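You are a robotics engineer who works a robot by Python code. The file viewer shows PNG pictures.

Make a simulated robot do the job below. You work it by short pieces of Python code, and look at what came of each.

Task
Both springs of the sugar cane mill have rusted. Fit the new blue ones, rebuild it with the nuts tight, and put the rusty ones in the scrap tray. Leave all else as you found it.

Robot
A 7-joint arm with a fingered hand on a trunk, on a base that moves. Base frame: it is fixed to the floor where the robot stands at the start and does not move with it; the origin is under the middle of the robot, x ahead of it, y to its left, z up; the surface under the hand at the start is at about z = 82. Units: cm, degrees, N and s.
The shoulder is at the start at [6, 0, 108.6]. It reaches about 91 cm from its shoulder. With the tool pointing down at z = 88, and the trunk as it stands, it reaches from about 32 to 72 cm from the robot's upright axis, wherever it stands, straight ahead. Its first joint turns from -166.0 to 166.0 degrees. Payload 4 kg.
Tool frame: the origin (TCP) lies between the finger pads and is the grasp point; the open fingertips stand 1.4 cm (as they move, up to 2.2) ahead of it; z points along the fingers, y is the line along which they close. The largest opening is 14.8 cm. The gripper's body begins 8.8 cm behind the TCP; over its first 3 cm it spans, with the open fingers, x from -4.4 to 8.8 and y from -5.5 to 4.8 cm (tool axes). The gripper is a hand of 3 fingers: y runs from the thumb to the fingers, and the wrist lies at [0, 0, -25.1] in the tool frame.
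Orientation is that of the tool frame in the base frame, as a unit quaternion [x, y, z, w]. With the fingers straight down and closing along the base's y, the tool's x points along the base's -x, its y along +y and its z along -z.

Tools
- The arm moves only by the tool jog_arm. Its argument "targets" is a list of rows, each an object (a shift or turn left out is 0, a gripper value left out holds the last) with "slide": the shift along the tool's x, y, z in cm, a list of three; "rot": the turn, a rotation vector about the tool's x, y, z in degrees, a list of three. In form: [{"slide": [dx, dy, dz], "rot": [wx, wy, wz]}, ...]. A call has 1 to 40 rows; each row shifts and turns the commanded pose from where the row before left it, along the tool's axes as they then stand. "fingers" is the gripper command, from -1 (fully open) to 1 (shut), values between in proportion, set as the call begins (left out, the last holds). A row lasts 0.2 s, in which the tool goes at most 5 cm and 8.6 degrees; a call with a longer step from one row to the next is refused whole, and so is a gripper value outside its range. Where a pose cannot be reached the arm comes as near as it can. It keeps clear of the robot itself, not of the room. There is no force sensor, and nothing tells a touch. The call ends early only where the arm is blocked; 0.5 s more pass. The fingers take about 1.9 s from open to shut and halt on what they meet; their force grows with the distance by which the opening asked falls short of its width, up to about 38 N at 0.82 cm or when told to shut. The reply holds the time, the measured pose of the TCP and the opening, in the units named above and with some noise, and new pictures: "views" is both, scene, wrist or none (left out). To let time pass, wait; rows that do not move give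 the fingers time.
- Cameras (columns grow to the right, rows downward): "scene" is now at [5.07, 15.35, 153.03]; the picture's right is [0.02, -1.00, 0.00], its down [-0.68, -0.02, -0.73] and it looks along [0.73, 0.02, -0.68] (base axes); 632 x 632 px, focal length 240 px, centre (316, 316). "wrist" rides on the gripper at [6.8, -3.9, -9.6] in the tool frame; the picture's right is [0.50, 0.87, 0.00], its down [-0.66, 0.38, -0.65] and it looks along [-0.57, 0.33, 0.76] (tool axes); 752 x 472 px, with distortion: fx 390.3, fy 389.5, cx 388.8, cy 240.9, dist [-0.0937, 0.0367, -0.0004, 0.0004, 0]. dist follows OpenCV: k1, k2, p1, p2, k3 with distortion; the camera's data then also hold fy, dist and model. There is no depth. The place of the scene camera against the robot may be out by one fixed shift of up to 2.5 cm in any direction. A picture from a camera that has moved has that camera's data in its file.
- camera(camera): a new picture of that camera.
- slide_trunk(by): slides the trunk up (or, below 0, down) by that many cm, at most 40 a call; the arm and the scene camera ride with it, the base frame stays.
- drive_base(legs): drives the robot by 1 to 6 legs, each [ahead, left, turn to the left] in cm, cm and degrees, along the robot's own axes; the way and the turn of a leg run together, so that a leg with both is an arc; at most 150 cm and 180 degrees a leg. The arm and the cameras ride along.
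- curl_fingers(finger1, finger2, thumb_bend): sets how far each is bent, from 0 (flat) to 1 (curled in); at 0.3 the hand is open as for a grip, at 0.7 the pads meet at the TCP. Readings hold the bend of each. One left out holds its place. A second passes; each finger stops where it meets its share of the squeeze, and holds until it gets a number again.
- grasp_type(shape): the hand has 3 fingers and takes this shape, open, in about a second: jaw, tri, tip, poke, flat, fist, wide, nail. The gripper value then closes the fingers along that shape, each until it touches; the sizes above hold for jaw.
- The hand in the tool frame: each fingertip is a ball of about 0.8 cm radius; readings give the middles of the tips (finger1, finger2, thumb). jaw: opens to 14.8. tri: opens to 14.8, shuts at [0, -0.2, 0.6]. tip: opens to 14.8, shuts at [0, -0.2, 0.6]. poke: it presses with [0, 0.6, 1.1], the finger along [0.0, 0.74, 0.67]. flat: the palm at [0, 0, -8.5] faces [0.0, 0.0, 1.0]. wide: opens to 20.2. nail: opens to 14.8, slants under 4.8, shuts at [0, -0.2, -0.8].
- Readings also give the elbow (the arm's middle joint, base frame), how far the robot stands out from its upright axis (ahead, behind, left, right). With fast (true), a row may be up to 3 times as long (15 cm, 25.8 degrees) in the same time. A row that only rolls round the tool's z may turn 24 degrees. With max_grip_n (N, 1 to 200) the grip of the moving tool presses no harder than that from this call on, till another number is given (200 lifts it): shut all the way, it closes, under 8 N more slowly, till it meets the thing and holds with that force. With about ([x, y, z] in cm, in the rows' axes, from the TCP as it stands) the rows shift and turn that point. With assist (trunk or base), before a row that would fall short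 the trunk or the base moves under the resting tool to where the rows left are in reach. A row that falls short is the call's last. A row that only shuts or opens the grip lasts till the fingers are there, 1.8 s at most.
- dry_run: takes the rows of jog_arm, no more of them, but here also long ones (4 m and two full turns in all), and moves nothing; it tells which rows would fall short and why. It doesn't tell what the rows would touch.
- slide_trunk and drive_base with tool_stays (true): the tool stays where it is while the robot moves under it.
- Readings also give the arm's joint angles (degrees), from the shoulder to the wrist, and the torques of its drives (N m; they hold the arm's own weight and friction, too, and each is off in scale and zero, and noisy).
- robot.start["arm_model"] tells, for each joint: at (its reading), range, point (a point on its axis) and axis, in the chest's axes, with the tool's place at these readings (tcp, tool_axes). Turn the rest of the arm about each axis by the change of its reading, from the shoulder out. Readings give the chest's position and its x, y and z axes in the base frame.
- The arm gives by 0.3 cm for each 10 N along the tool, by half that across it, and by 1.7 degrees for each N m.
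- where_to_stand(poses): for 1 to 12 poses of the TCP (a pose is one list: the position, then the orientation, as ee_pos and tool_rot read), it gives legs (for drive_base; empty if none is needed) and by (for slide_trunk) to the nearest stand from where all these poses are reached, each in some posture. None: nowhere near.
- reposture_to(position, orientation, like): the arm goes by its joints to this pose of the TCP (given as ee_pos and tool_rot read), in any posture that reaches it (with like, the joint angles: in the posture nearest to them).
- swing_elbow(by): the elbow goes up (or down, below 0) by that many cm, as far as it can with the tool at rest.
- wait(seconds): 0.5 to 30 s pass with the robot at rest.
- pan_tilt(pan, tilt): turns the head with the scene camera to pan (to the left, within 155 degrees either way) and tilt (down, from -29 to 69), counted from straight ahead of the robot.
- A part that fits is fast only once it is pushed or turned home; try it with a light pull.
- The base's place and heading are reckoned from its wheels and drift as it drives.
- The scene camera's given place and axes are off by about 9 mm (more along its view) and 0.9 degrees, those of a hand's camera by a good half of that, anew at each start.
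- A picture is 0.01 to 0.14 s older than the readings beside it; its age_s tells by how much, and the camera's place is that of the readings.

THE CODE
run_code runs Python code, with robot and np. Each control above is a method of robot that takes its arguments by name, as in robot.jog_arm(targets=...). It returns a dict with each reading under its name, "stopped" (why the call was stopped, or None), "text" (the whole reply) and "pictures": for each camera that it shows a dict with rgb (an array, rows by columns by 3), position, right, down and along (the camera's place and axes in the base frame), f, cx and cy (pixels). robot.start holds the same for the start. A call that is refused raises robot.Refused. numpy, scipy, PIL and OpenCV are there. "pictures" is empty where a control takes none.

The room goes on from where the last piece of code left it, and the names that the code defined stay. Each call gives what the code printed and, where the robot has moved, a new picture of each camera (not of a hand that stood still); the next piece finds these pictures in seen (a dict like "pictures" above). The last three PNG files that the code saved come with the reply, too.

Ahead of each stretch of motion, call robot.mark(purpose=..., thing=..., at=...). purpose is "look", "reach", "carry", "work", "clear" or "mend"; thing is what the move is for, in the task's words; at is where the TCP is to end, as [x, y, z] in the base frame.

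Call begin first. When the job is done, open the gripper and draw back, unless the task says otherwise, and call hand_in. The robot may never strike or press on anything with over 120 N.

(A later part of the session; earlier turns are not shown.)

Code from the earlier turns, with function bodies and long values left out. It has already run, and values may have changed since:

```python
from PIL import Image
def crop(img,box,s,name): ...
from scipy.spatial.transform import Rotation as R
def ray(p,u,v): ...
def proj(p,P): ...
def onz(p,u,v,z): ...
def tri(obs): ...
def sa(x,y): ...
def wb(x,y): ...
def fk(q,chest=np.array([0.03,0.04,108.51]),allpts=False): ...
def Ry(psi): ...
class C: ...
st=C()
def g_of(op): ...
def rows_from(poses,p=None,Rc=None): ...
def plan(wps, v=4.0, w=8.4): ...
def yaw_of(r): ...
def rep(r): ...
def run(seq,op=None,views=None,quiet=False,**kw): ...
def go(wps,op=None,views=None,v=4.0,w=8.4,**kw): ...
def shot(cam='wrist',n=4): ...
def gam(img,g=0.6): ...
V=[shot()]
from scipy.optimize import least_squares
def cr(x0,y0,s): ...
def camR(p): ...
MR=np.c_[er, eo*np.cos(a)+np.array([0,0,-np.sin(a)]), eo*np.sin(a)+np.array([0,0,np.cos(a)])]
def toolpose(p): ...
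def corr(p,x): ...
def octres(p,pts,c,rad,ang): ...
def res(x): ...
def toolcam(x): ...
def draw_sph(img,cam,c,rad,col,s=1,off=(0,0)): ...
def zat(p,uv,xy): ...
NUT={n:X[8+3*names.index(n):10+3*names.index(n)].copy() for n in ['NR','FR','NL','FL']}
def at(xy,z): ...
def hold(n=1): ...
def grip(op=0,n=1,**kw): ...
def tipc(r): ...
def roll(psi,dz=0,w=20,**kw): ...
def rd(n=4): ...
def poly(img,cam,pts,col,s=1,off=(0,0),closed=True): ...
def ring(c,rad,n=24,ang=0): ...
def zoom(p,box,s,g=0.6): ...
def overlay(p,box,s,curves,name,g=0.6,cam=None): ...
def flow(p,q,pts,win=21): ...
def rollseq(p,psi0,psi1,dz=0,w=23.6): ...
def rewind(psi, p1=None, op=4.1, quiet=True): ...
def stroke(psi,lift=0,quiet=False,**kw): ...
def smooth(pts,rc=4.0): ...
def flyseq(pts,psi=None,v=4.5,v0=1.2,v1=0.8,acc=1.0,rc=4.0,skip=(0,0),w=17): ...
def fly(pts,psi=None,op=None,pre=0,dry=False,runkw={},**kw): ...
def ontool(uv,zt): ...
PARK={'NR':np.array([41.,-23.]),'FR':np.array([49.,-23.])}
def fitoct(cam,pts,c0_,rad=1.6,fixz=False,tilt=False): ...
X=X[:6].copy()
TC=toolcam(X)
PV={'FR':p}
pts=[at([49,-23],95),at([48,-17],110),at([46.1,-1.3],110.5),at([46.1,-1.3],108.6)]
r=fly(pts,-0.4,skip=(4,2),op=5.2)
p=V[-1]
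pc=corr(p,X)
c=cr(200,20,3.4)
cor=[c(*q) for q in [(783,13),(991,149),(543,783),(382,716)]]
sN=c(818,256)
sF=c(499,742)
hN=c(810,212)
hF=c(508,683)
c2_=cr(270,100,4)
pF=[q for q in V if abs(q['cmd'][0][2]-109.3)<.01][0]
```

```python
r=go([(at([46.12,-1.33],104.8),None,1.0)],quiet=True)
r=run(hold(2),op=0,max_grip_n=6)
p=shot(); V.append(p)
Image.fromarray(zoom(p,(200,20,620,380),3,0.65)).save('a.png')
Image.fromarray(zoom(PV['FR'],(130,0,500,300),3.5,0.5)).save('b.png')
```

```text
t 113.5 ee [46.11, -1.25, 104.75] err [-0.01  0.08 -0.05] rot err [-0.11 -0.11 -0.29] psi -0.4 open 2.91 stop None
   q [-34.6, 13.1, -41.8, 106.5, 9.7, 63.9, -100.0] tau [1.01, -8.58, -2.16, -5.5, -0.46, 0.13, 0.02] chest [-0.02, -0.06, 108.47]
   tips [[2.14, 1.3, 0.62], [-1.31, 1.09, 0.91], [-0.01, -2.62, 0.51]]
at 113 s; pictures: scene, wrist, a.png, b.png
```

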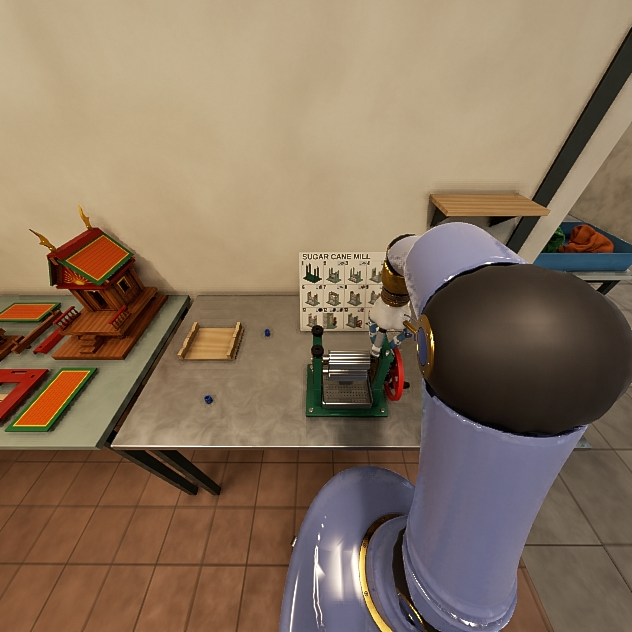

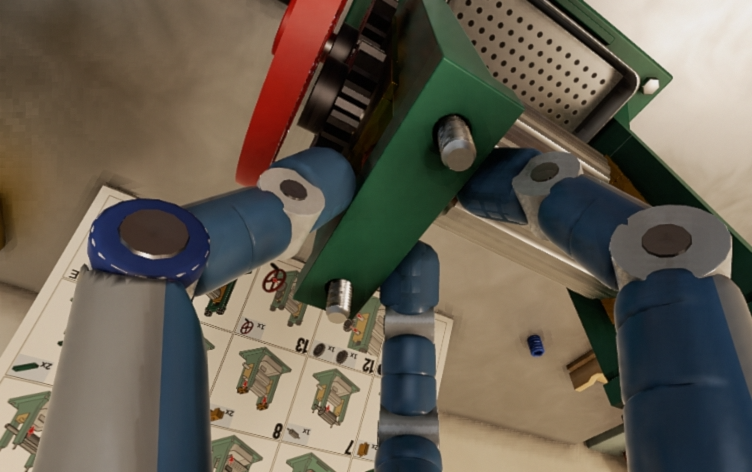

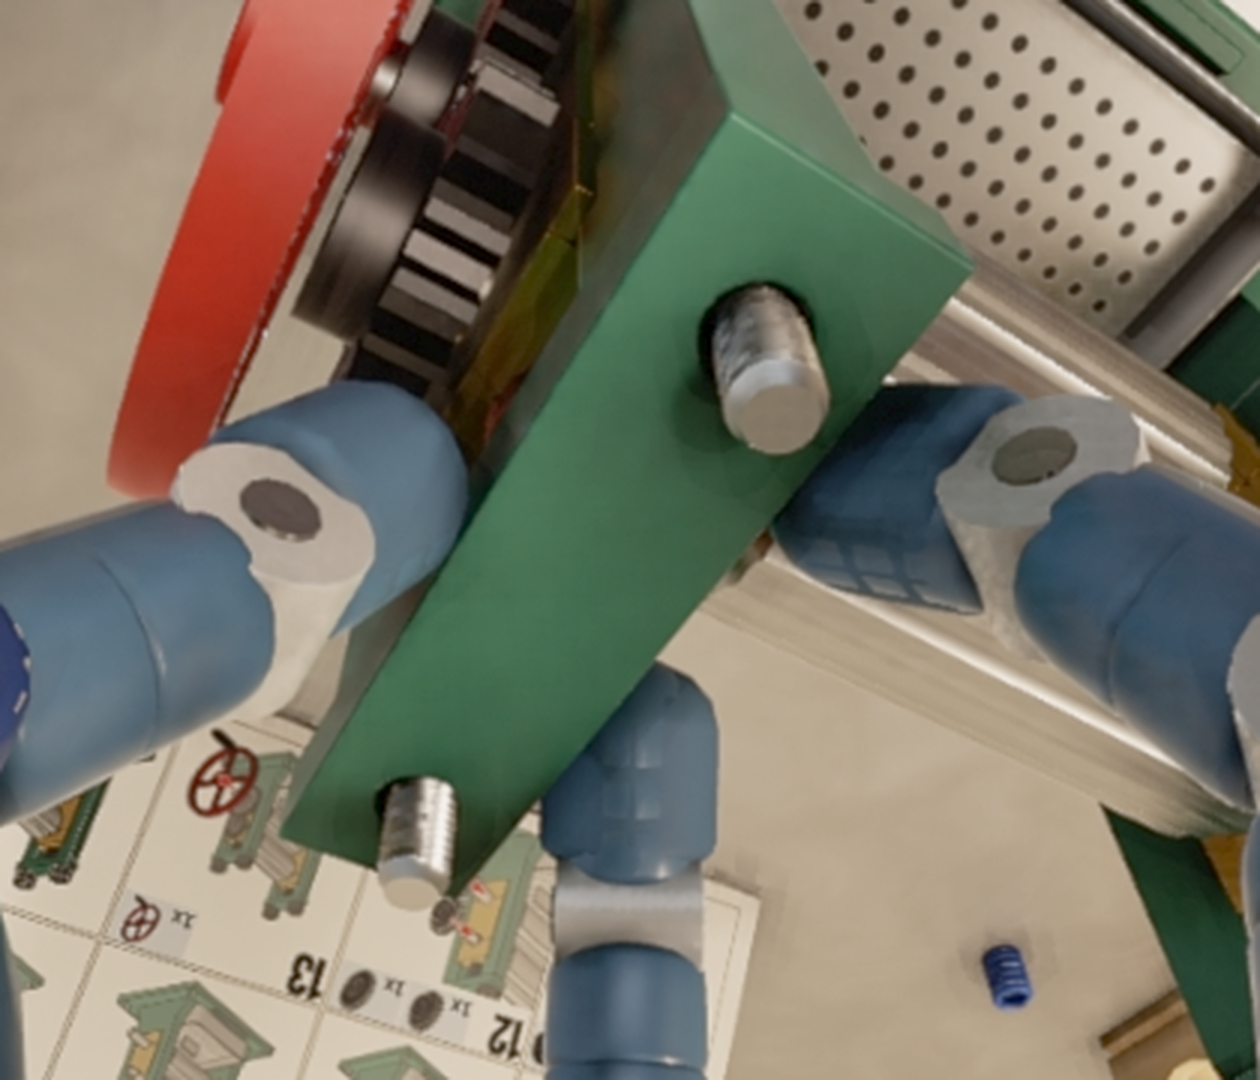

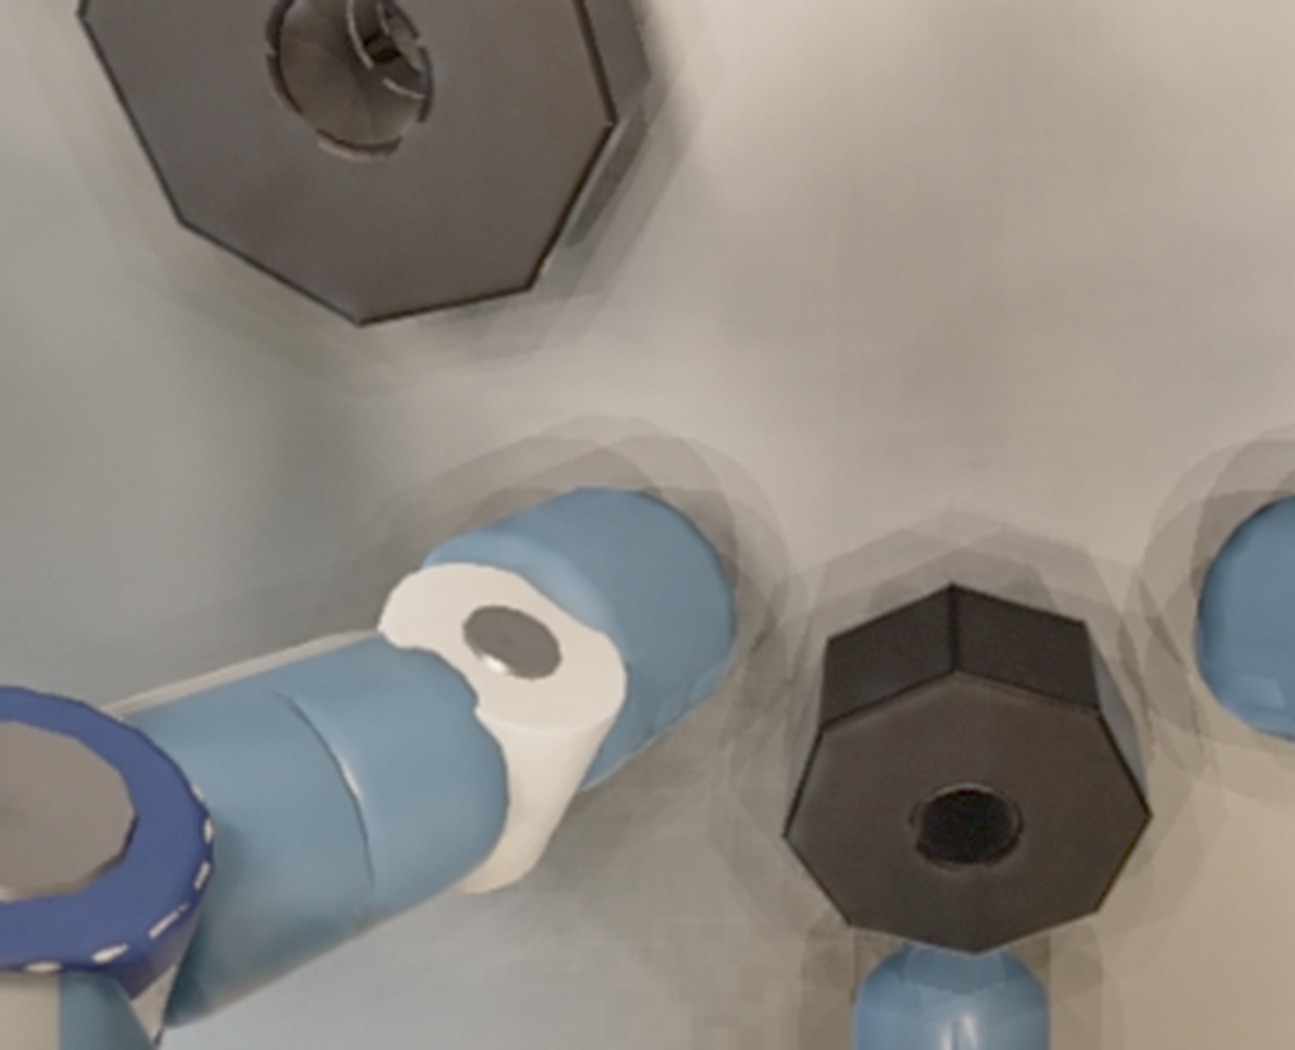

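```python
c=cr(130,0,3.5); pc=corr(PV['FR'],X)
print(fitoct(pc,[c(*q) for q in [(955,671),(1098,712),(1150,815),(1098,911),(975,953),(848,924),(785,835),(823,727)]],(49,-23,84)))
print(fitoct(pc,[c(*q) for q in [(82,12),(182,222),(360,324),(531,288),(614,124)]],(41.7,-23.4,84)))
robot.mark(purpose='carry',thing='right top bar',at=[45.3,-22.6,85.2])
r=go([(st.p+[0,0,1.2],None,0.4)])
p=shot(n=2); V.append(p)
Image.fromarray(zoom(p,(200,20,620,380),3,0.65)).save('a.png')
```

```text
(array([ 48.85, -22.88,  84.21,  19.57,   0.  ,   0.  ]), np.float64(0.3354556501848434))
(array([ 41.72, -23.23,  84.27,  47.78,   0.  ,   0.  ]), np.float64(0.2704654449900832))
t 114.6 ee [46.14, -1.06, 105.93] err [ 0.02  0.27 -0.07] rot err [-0.11  0.   -0.17] psi -0.4 open 2.17 stop None
   q [-34.7, 12.3, -41.7, 105.1, 9.0, 66.0, -99.5] tau [1.93, -8.16, -2.84, -6.24, -0.95, 0.02, 0.02] chest [-0.01, -0.04, 108.47]
   tips [[1.39, 0.83, 0.34], [-0.29, 0.8, 0.44], [-0.04, -1.87, 0.43]]
at 115 s; pictures: scene, wrist, a.png
```

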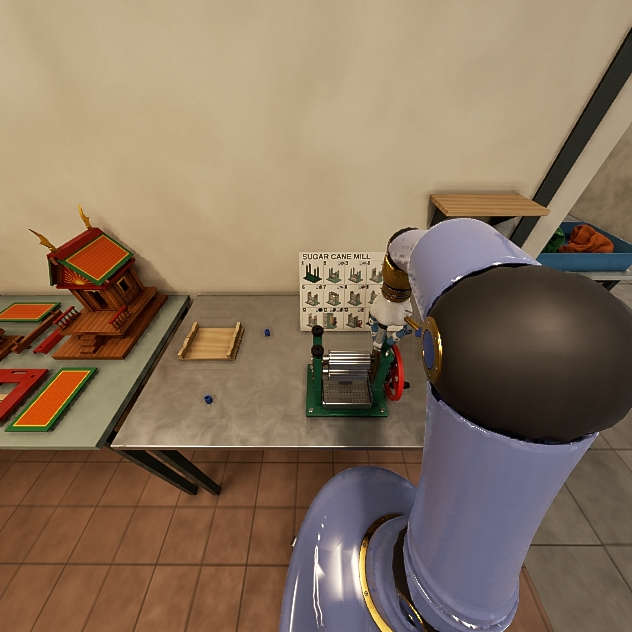

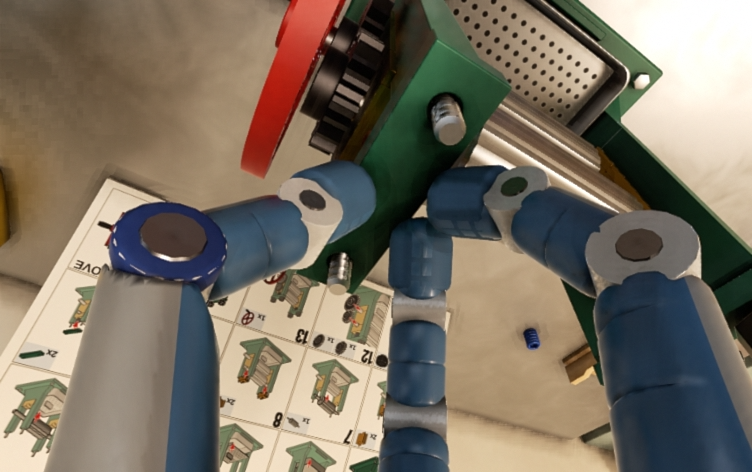

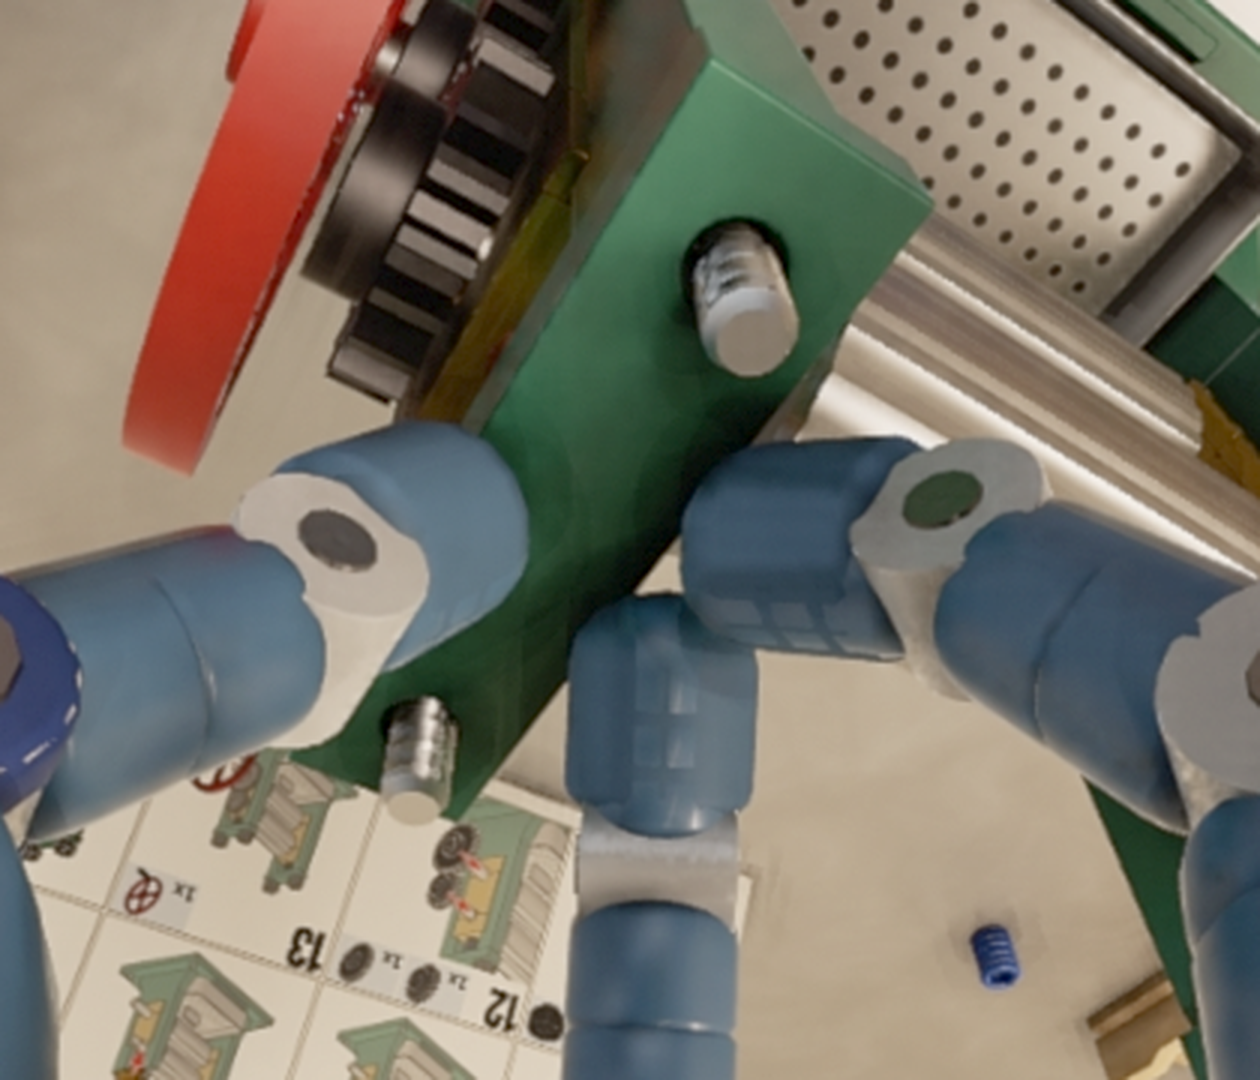

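```python
PARK['NR']=np.array([41.72,-23.28]); PARK['FR']=np.array([48.85,-22.9])
robot.mark(purpose='mend',thing='right top bar',at=[45.08,-1.9,104.6])
r=go([(at([46.0,-1.4],107.9),None,1.0),(at([45.08,-1.9],107.9),-90.4)],op=8.8,max_grip_n=12,quiet=True)
r=go([(at([45.08,-1.9],104.6),None,1.0)])
p=shot(n=2); V.append(p)
Image.fromarray(zoom(p,(150,40,650,400),2.6,0.65)).save('a.png')
def fitbar(cam,cor,z0,free=True):
    # cor: dict corner index -> pixel; corners (sx,sy)
    def f(x):
        Rb=R.from_euler('xyz',[x[4],x[5],x[3]],degrees=True)
        out=[]
        for k,uv in cor: out+=list(proj(cam,Rb.apply(k)+x[:3])[0]-uv)
        return out+[x[4]*(0.02 if free else 10),x[5]*(0.02 if free else 10)]
    s=least_squares(f,z0); return s.x,s.fun
```

```text
t 118.8 ee [45.08, -1.83, 104.58] err [ 0.    0.07 -0.02] rot err [ 0.24 -0.08 -0.  ] psi -90.4 open 8.91 stop None
   q [-46.4, 14.2, -56.7, 108.8, 13.5, 64.0, -15.0] tau [-0.33, -7.8, -1.9, -5.73, -0.05, -0.02, 0.05] chest [-0.01, -0.08, 108.47]
   tips [[4.47, 2.51, 0.63], [-4.38, 2.62, 0.58], [0.06, -5.16, 0.59]]
at 119 s; pictures: scene, wrist, a.png
```

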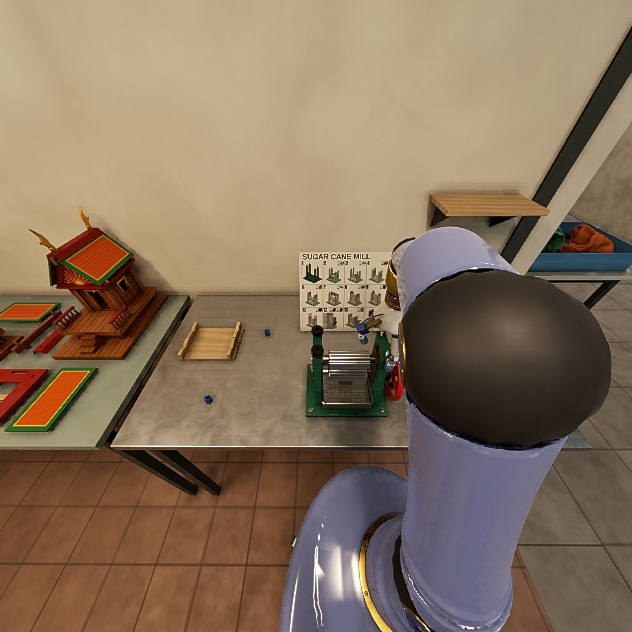

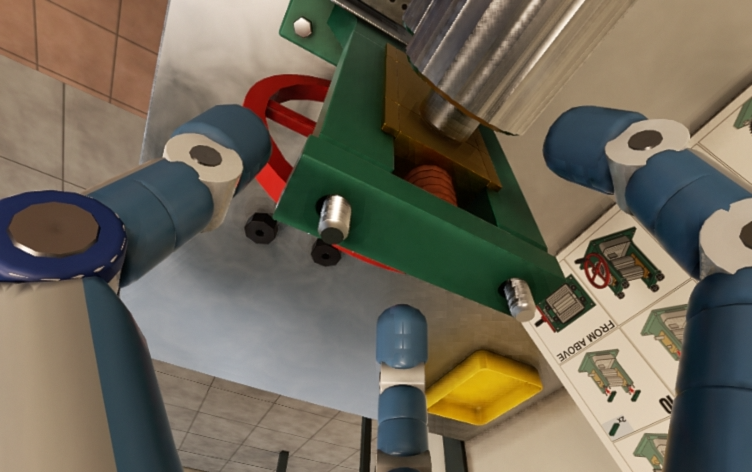

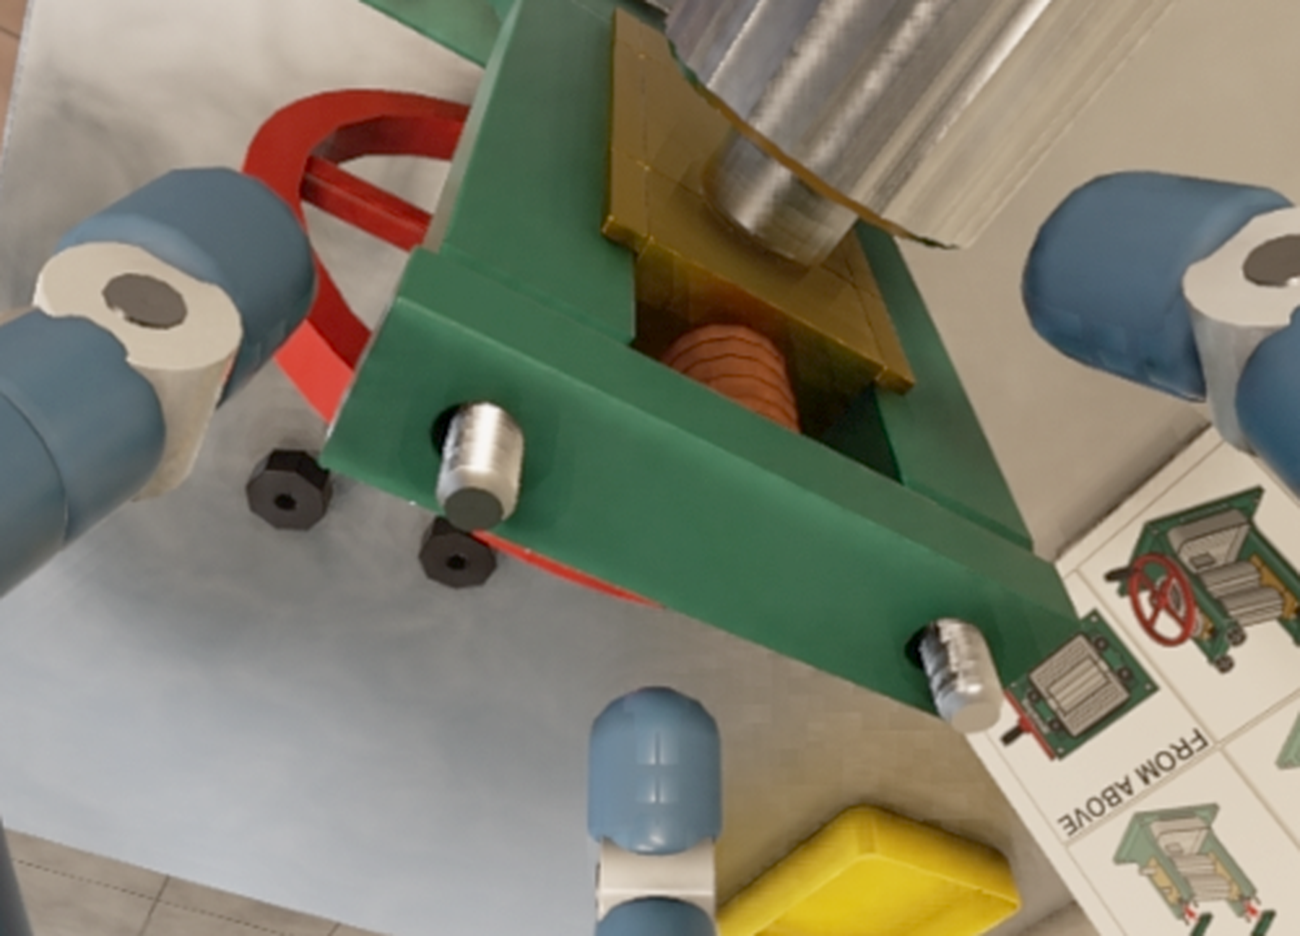

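```python
p=V[-1]; pc=corr(p,X); c=cr(150,40,2.6); PBAR=p
L2,W2=4.78,1.2
cor=[((-L2,W2,0),c(398,297)),((-L2,-W2,0),c(324,463)),((L2,W2,0),c(1080,617)),((-L2,W2,-1),c(415,250)),((L2,W2,-1),c(1053,562)),((-3.4,0,1.3),c(472,508))]
print(fitbar(pc,cor,[46.1,-1.9,104.7,0,0,0],free=False), toolpose(p)[0])
for nm,uv,y in [('block flange near top',(603,232),-0.3),('block flange far top',(913,383),-0.3),('post inner top near',(633,340),-0.8),('post inner top far',(902,480),-0.8)]:
    o,d=ray(pc,*c(*uv)); print(nm,o+d*(y-o[1])/d[1])
r=robot.curl_fingers(finger1=0.7,finger2=0.7,thumb_bend=0.7); st.last=r; rep(r); print(r['bend'])
p=shot(n=2); V.append(p)
```

```text
(array([ 46.09,  -2.16, 104.69,   0.4 ,  -0.02,   0.06]), array([ 1.34, -0.17,  0.66, -0.9 , -0.12, -0.75,  0.75,  1.17,  1.14,  0.78, -3.34, -0.09, -0.15,  0.55])) [ 45.03  -1.96 104.66]
block flange near top [ 43.22  -0.3  102.41]
block flange far top [ 48.2   -0.3  101.93]
post inner top near [ 43.92  -0.8  103.65]
post inner top far [ 47.91  -0.8  103.77]
t 120.1 ee [44.94, -1.78, 104.63] err [-0.14  0.12  0.03] rot err [ 0.24  0.08 -0.  ] psi -90.4 open 5.18 stop None
   q [-46.5, 14.1, -56.7, 108.9, 13.3, 64.1, -14.9] tau [-0.11, -7.63, -1.61, -7.3, 0.3, -1.32, 0.03] chest [-0.08, 0.03, 108.6]
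   tips [[3.33, 1.88, 0.98], [-3.17, 1.9, 1.03], [0.01, -3.9, 1.12]]
[0.53, 0.53, 0.6]
at 120 s; pictures: scene, wrist
```

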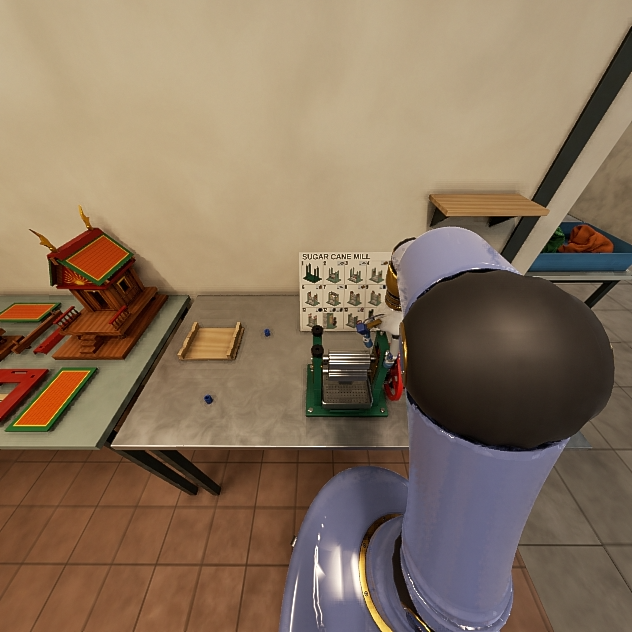

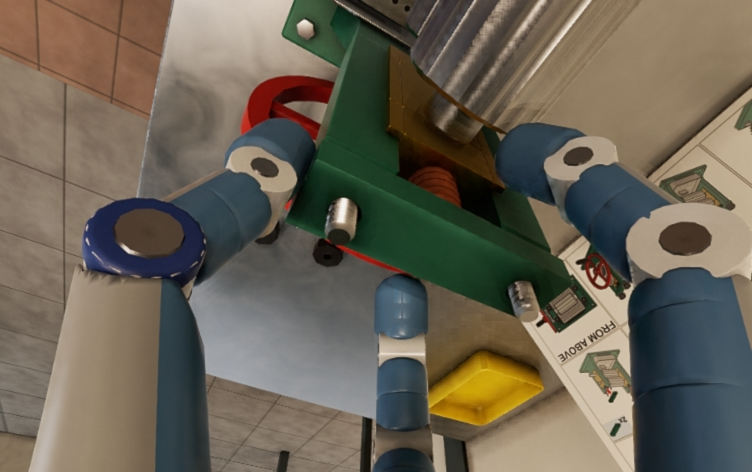

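```python
r=robot.wait(seconds=0.5); print(r['fingertips'],r['bend'])
r=run([(st.p+[0.0,-0.08,0.05],st.psi)],op=8.2,quiet=False)
r=run(hold(2),op=0,max_grip_n=12); print(r['bend'])
p=shot(n=2); V.append(p)
```

```text
[[2.46, 1.29, 1.04], [-2.38, 1.4, 0.96], [0.01, -3.9, 1.12]] [0.58, 0.58, 0.6]
t 122.1 ee [45.04, -1.94, 104.58] err [-0.04  0.04 -0.07] rot err [ 0.16 -0.   -0.  ] psi -90.4 open 8.2 stop None
   q [-46.3, 14.2, -56.7, 108.8, 13.4, 63.9, -15.1] tau [0.07, -7.48, -1.69, -5.68, 0.02, 0.01, 0.02] chest [0.07, 0.09, 108.57]
   tips [[4.25, 2.36, 0.63], [-4.18, 2.58, 0.62], [-0.01, -4.85, 0.48]]
t 125.0 ee [45.01, -1.94, 104.61] err [-0.07  0.04 -0.04] rot err [ 0.16 -0.    0.08] psi -90.4 open 4.44 stop None
   q [-46.3, 14.2, -56.7, 108.8, 13.4, 63.9, -15.2] tau [0.44, -8.04, -2.02, -6.33, -0.07, -0.47, 0.02] chest [0.05, 0.1, 108.56]
   tips [[1.71, 0.76, 0.63], [-1.81, 0.97, 0.48], [-0.03, -4.02, 0.59]]
[0.64, 0.64, 0.52]
at 125 s; pictures: scene, wrist
```

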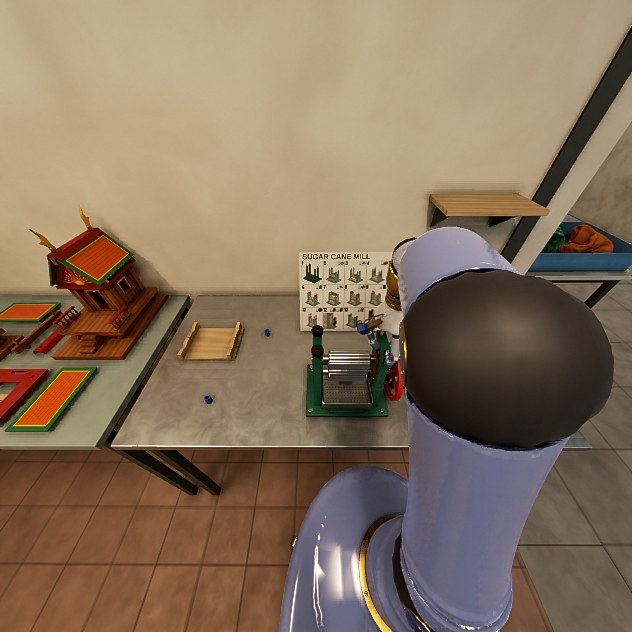

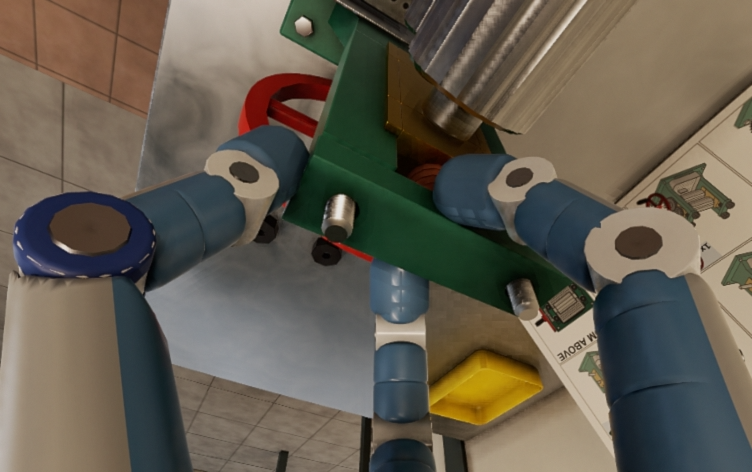

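```python
robot.mark(purpose='carry',thing='right top bar',at=[44.25,-23.15,84.2])
r=go([(st.p+[0,0,0.8],None,0.3)])
p=shot(n=2); V.append(p)
Image.fromarray(zoom(p,(200,60,620,360),3,0.65)).save('a.png')
```

```text
t 125.9 ee [45.04, -1.99, 105.32] err [-0.04 -0.01 -0.13] rot err [ 0.08 -0.08  0.08] psi -90.4 open 4.44 stop None
   q [-46.6, 13.6, -56.8, 107.9, 12.8, 65.2, -14.6] tau [-0.11, -8.42, -2.22, -8.27, 0.02, -0.9, 0.11] chest [0.04, 0.1, 108.56]
   tips [[1.71, 0.76, 0.63], [-1.62, 0.83, 0.46], [-0.03, -4.02, 0.59]]
at 126 s; pictures: scene, wrist, a.png
```

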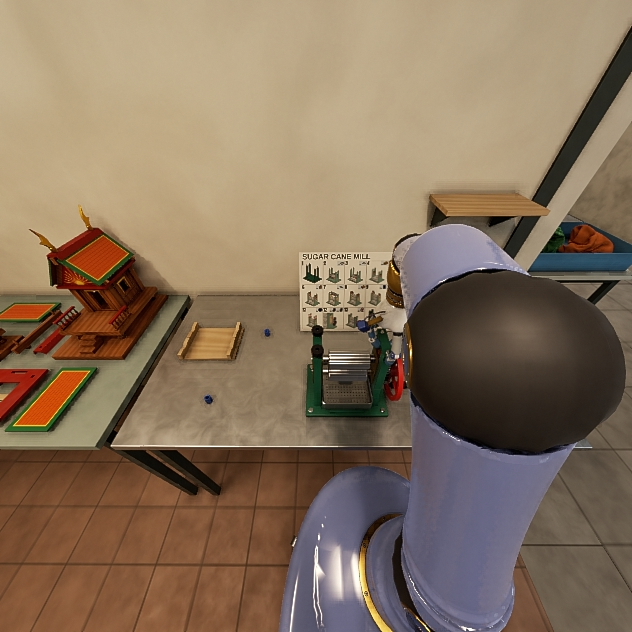

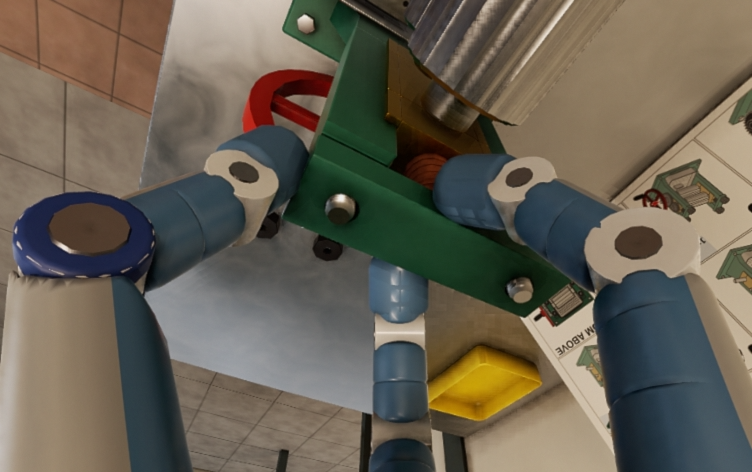

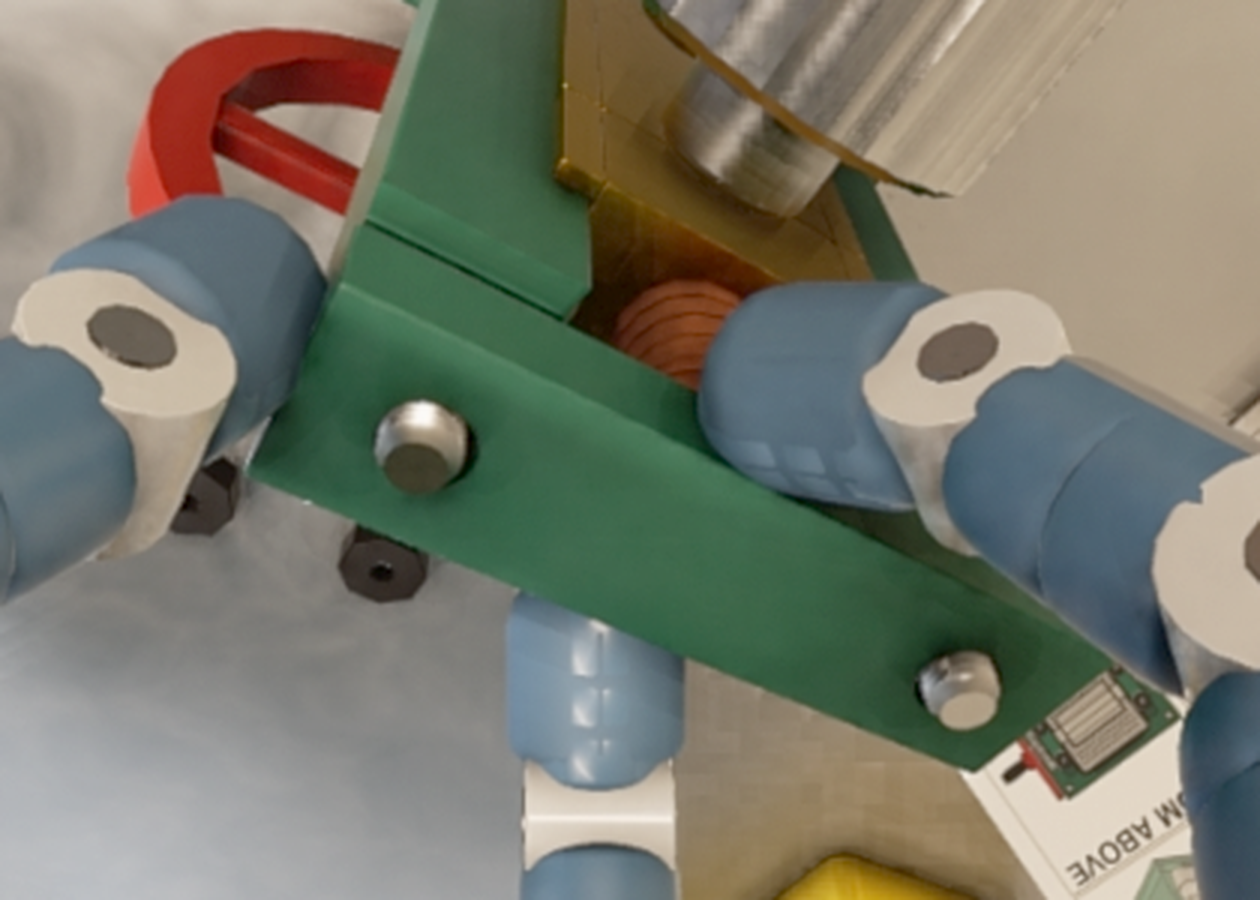

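```python
r=go([(at(st.p,108.2),None,0.5)],op=0,max_grip_n=9)
p=shot(n=3); V.append(p)
Image.fromarray(zoom(p,(200,40,620,360),3,0.65)).save('a.png')
```

```text
t 127.6 ee [45.18, -1.86, 108.23] err [0.1  0.12 0.03] rot err [ 0.16 -0.    0.08] psi -90.4 open 4.42 stop None
   q [-49.5, 12.2, -59.8, 104.4, 11.6, 69.7, -13.4] tau [0.8, -7.41, -1.73, -6.34, -0.1, -0.09, 0.03] chest [0.06, 0.15, 108.69]
   tips [[1.54, 1.08, 0.66], [-1.9, 0.95, 0.6], [-0.02, -3.84, 0.45]]
at 128 s; pictures: scene, wrist, a.png
```

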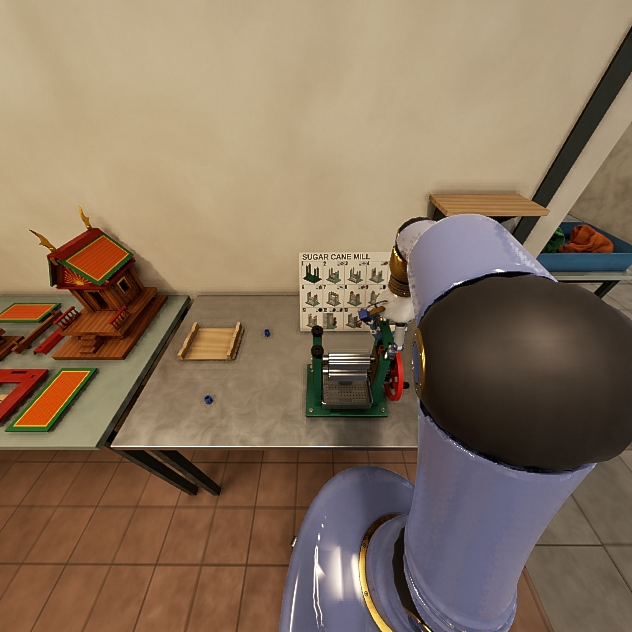

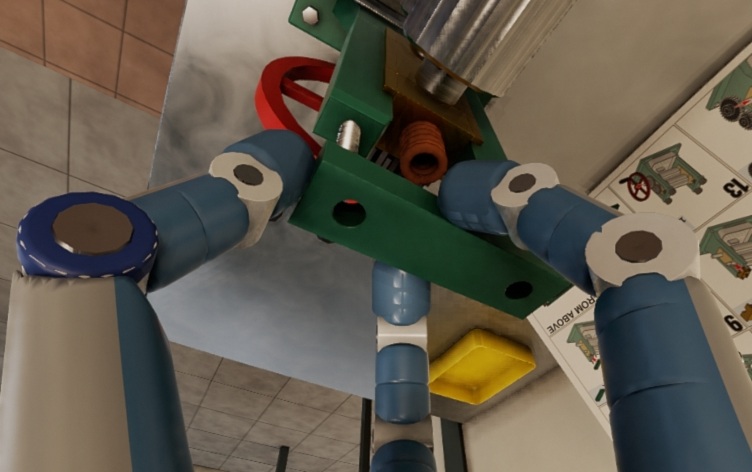

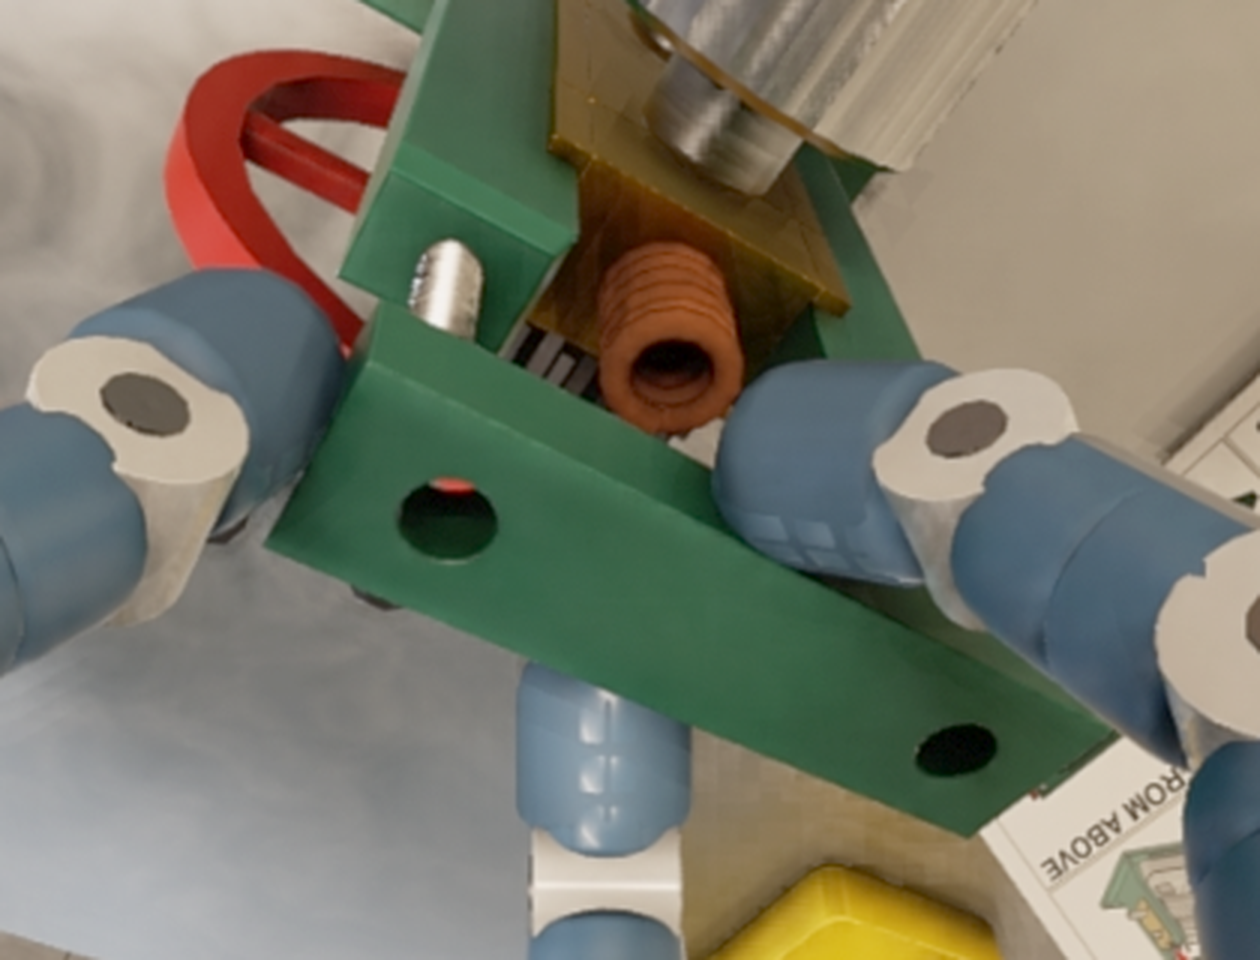

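```python
p=V[-1]; pc=corr(p,X); c=cr(200,40,3); PSPR=p
cor=[((-L2,W2,0),c(366,360)),((-L2,-W2,0),c(266,545)),((L2,W2,0),c(1118,735)),((L2,-W2,0),c(969,838)),((-L2,W2,-1),c(381,301)),((-3.4,0,0),c(447,522)),((3.4,0,0),c(956,750))]
x,f=fitbar(pc,cor,[46.1,-1.9,108,0,0,0]); print(x,f); t,Rt=toolpose(p); print('rel to tool',x[:3]-t)
print('post top corners'); 
for uv in [(392,165),(560,258),(339,274)]: print(onz(pc,*c(*uv),103.7))
print('stud foot',onz(pc,*c(452,268),103.7))
for z in (103.3,103.7,104.1): print('spring top',onz(pc,*c(672,368),z),np.linalg.norm(onz(pc,*c(600,368),z)-onz(pc,*c(744,368),z)),np.linalg.norm(onz(pc,*c(630,372),z)-onz(pc,*c(713,372),z)))
for z in (100.7,101,101.3): print('block',onz(pc,*c(552,145),z),onz(pc,*c(851,303),z),onz(pc,*c(664,243),z))
Image.fromarray(zoom(p,(380,105,470,195),11,0.5)).save('a.png')
```

```text
[ 46.55  -2.1  108.41  -2.01   2.22   1.89] [ 0.71  0.55 -0.95 -0.5  -0.66 -0.37  0.01 -0.2   0.07  0.79 -0.43 -1.02  1.26  0.67  0.04  0.04]
rel to tool [ 1.46 -0.12  0.2 ]
post top corners
[ 41.53  -0.99 103.7 ]
[ 43.85  -1.04 103.7 ]
[ 41.52  -2.6  103.7 ]
stud foot [ 42.74  -1.83 103.7 ]
spring top [ 46.05  -1.83 103.3 ] 1.972350409803405 1.1393592668750423
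spring top [ 45.91  -1.66 103.7 ] 1.9167419377921358 1.1072361575188736
spring top [ 45.76  -1.48 104.1 ] 1.8611334657808738 1.0751130481627171
block [ 43.55  -0.77 100.7 ] [ 48.8  -0.6 100.7] [ 45.74  -1.23 100.7 ]
block [ 43.5   -0.68 101.  ] [ 48.66  -0.51 101.  ] [ 45.65  -1.13 101.  ]
block [ 43.45  -0.59 101.3 ] [ 48.52  -0.42 101.3 ] [ 45.56  -1.03 101.3 ]
at 128 s; pictures: a.png
```

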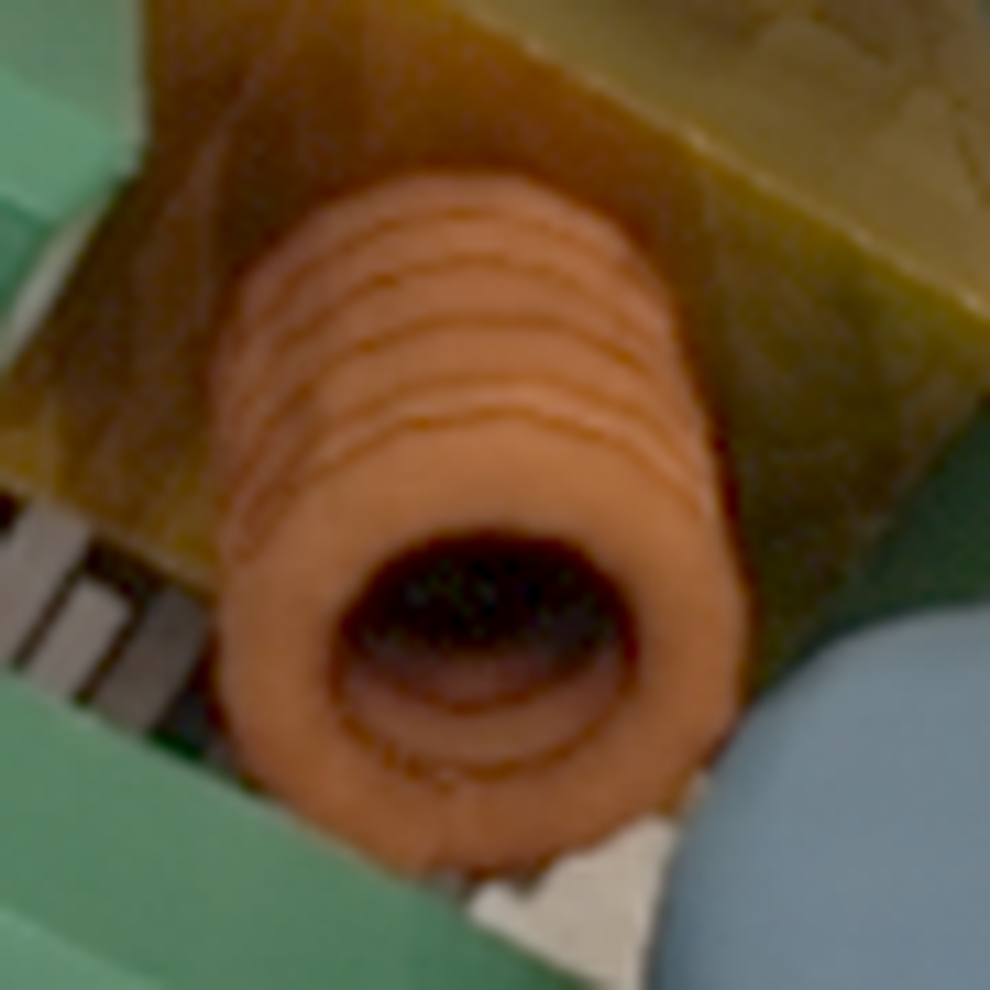

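```python
robot.mark(purpose='carry',thing='right top bar',at=[44,-31.5,83.4])
pts=[at(st.p,111.5),at([44,-29],107),at([44,-31.5],84.6)]
r=fly(pts,-88.5,skip=(3,3),v1=1.0)
p=shot(n=2); V.append(p)
r=go([(at([44,-31.5],83.4),None,0.5)])
r=run(hold(1),op=7.6)
p=shot(n=3); V.append(p); PV['barR']=p
Image.fromarray(zoom(p,(200,40,620,360),3,0.65)).save('a.png')
```

```text
t 130.8 ee [43.8, -31.48, 84.52] err [-0.2   0.02 -0.08] rot err [-0.    0.16 -0.2 ] psi -88.5 open 4.43 stop None
   q [10.4, 49.6, -41.6, 97.0, 41.2, 49.8, -71.1] tau [0.77, -15.21, -4.3, -4.82, 0.06, 0.0, 0.01] chest [0.06, 0.15, 108.66]
   tips [[1.64, 0.99, 0.57], [-1.89, 1.14, 0.58], [-0.02, -3.84, 0.45]]
t 131.9 ee [43.94, -31.43, 83.56] err [-0.06  0.07  0.16] rot err [-0.24  0.08 -0.37] psi -88.5 open 4.37 stop None
   q [11.0, 50.6, -40.7, 97.0, 41.9, 48.6, -71.5] tau [-0.7, -15.22, -3.62, -3.48, 0.02, 0.17, 0.03] chest [0.06, 0.14, 108.67]
   tips [[1.64, 0.99, 0.57], [-1.89, 1.14, 0.58], [-0.02, -3.84, 0.45]]
t 134.4 ee [43.92, -31.44, 83.57] err [-0.08  0.06  0.17] rot err [-0.08 -0.08 -0.37] psi -88.5 open 7.42 stop None
   q [10.5, 50.9, -41.6, 96.9, 42.8, 49.1, -72.1] tau [-0.19, -14.07, -3.27, -3.33, 0.11, -0.13, -0.02] chest [-0.11, -0.01, 108.58]
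   tips [[3.76, 2.21, 0.57], [-3.83, 2.19, 0.54], [-0.06, -4.62, 0.65]]
at 134 s; pictures: scene, wrist, a.png
```

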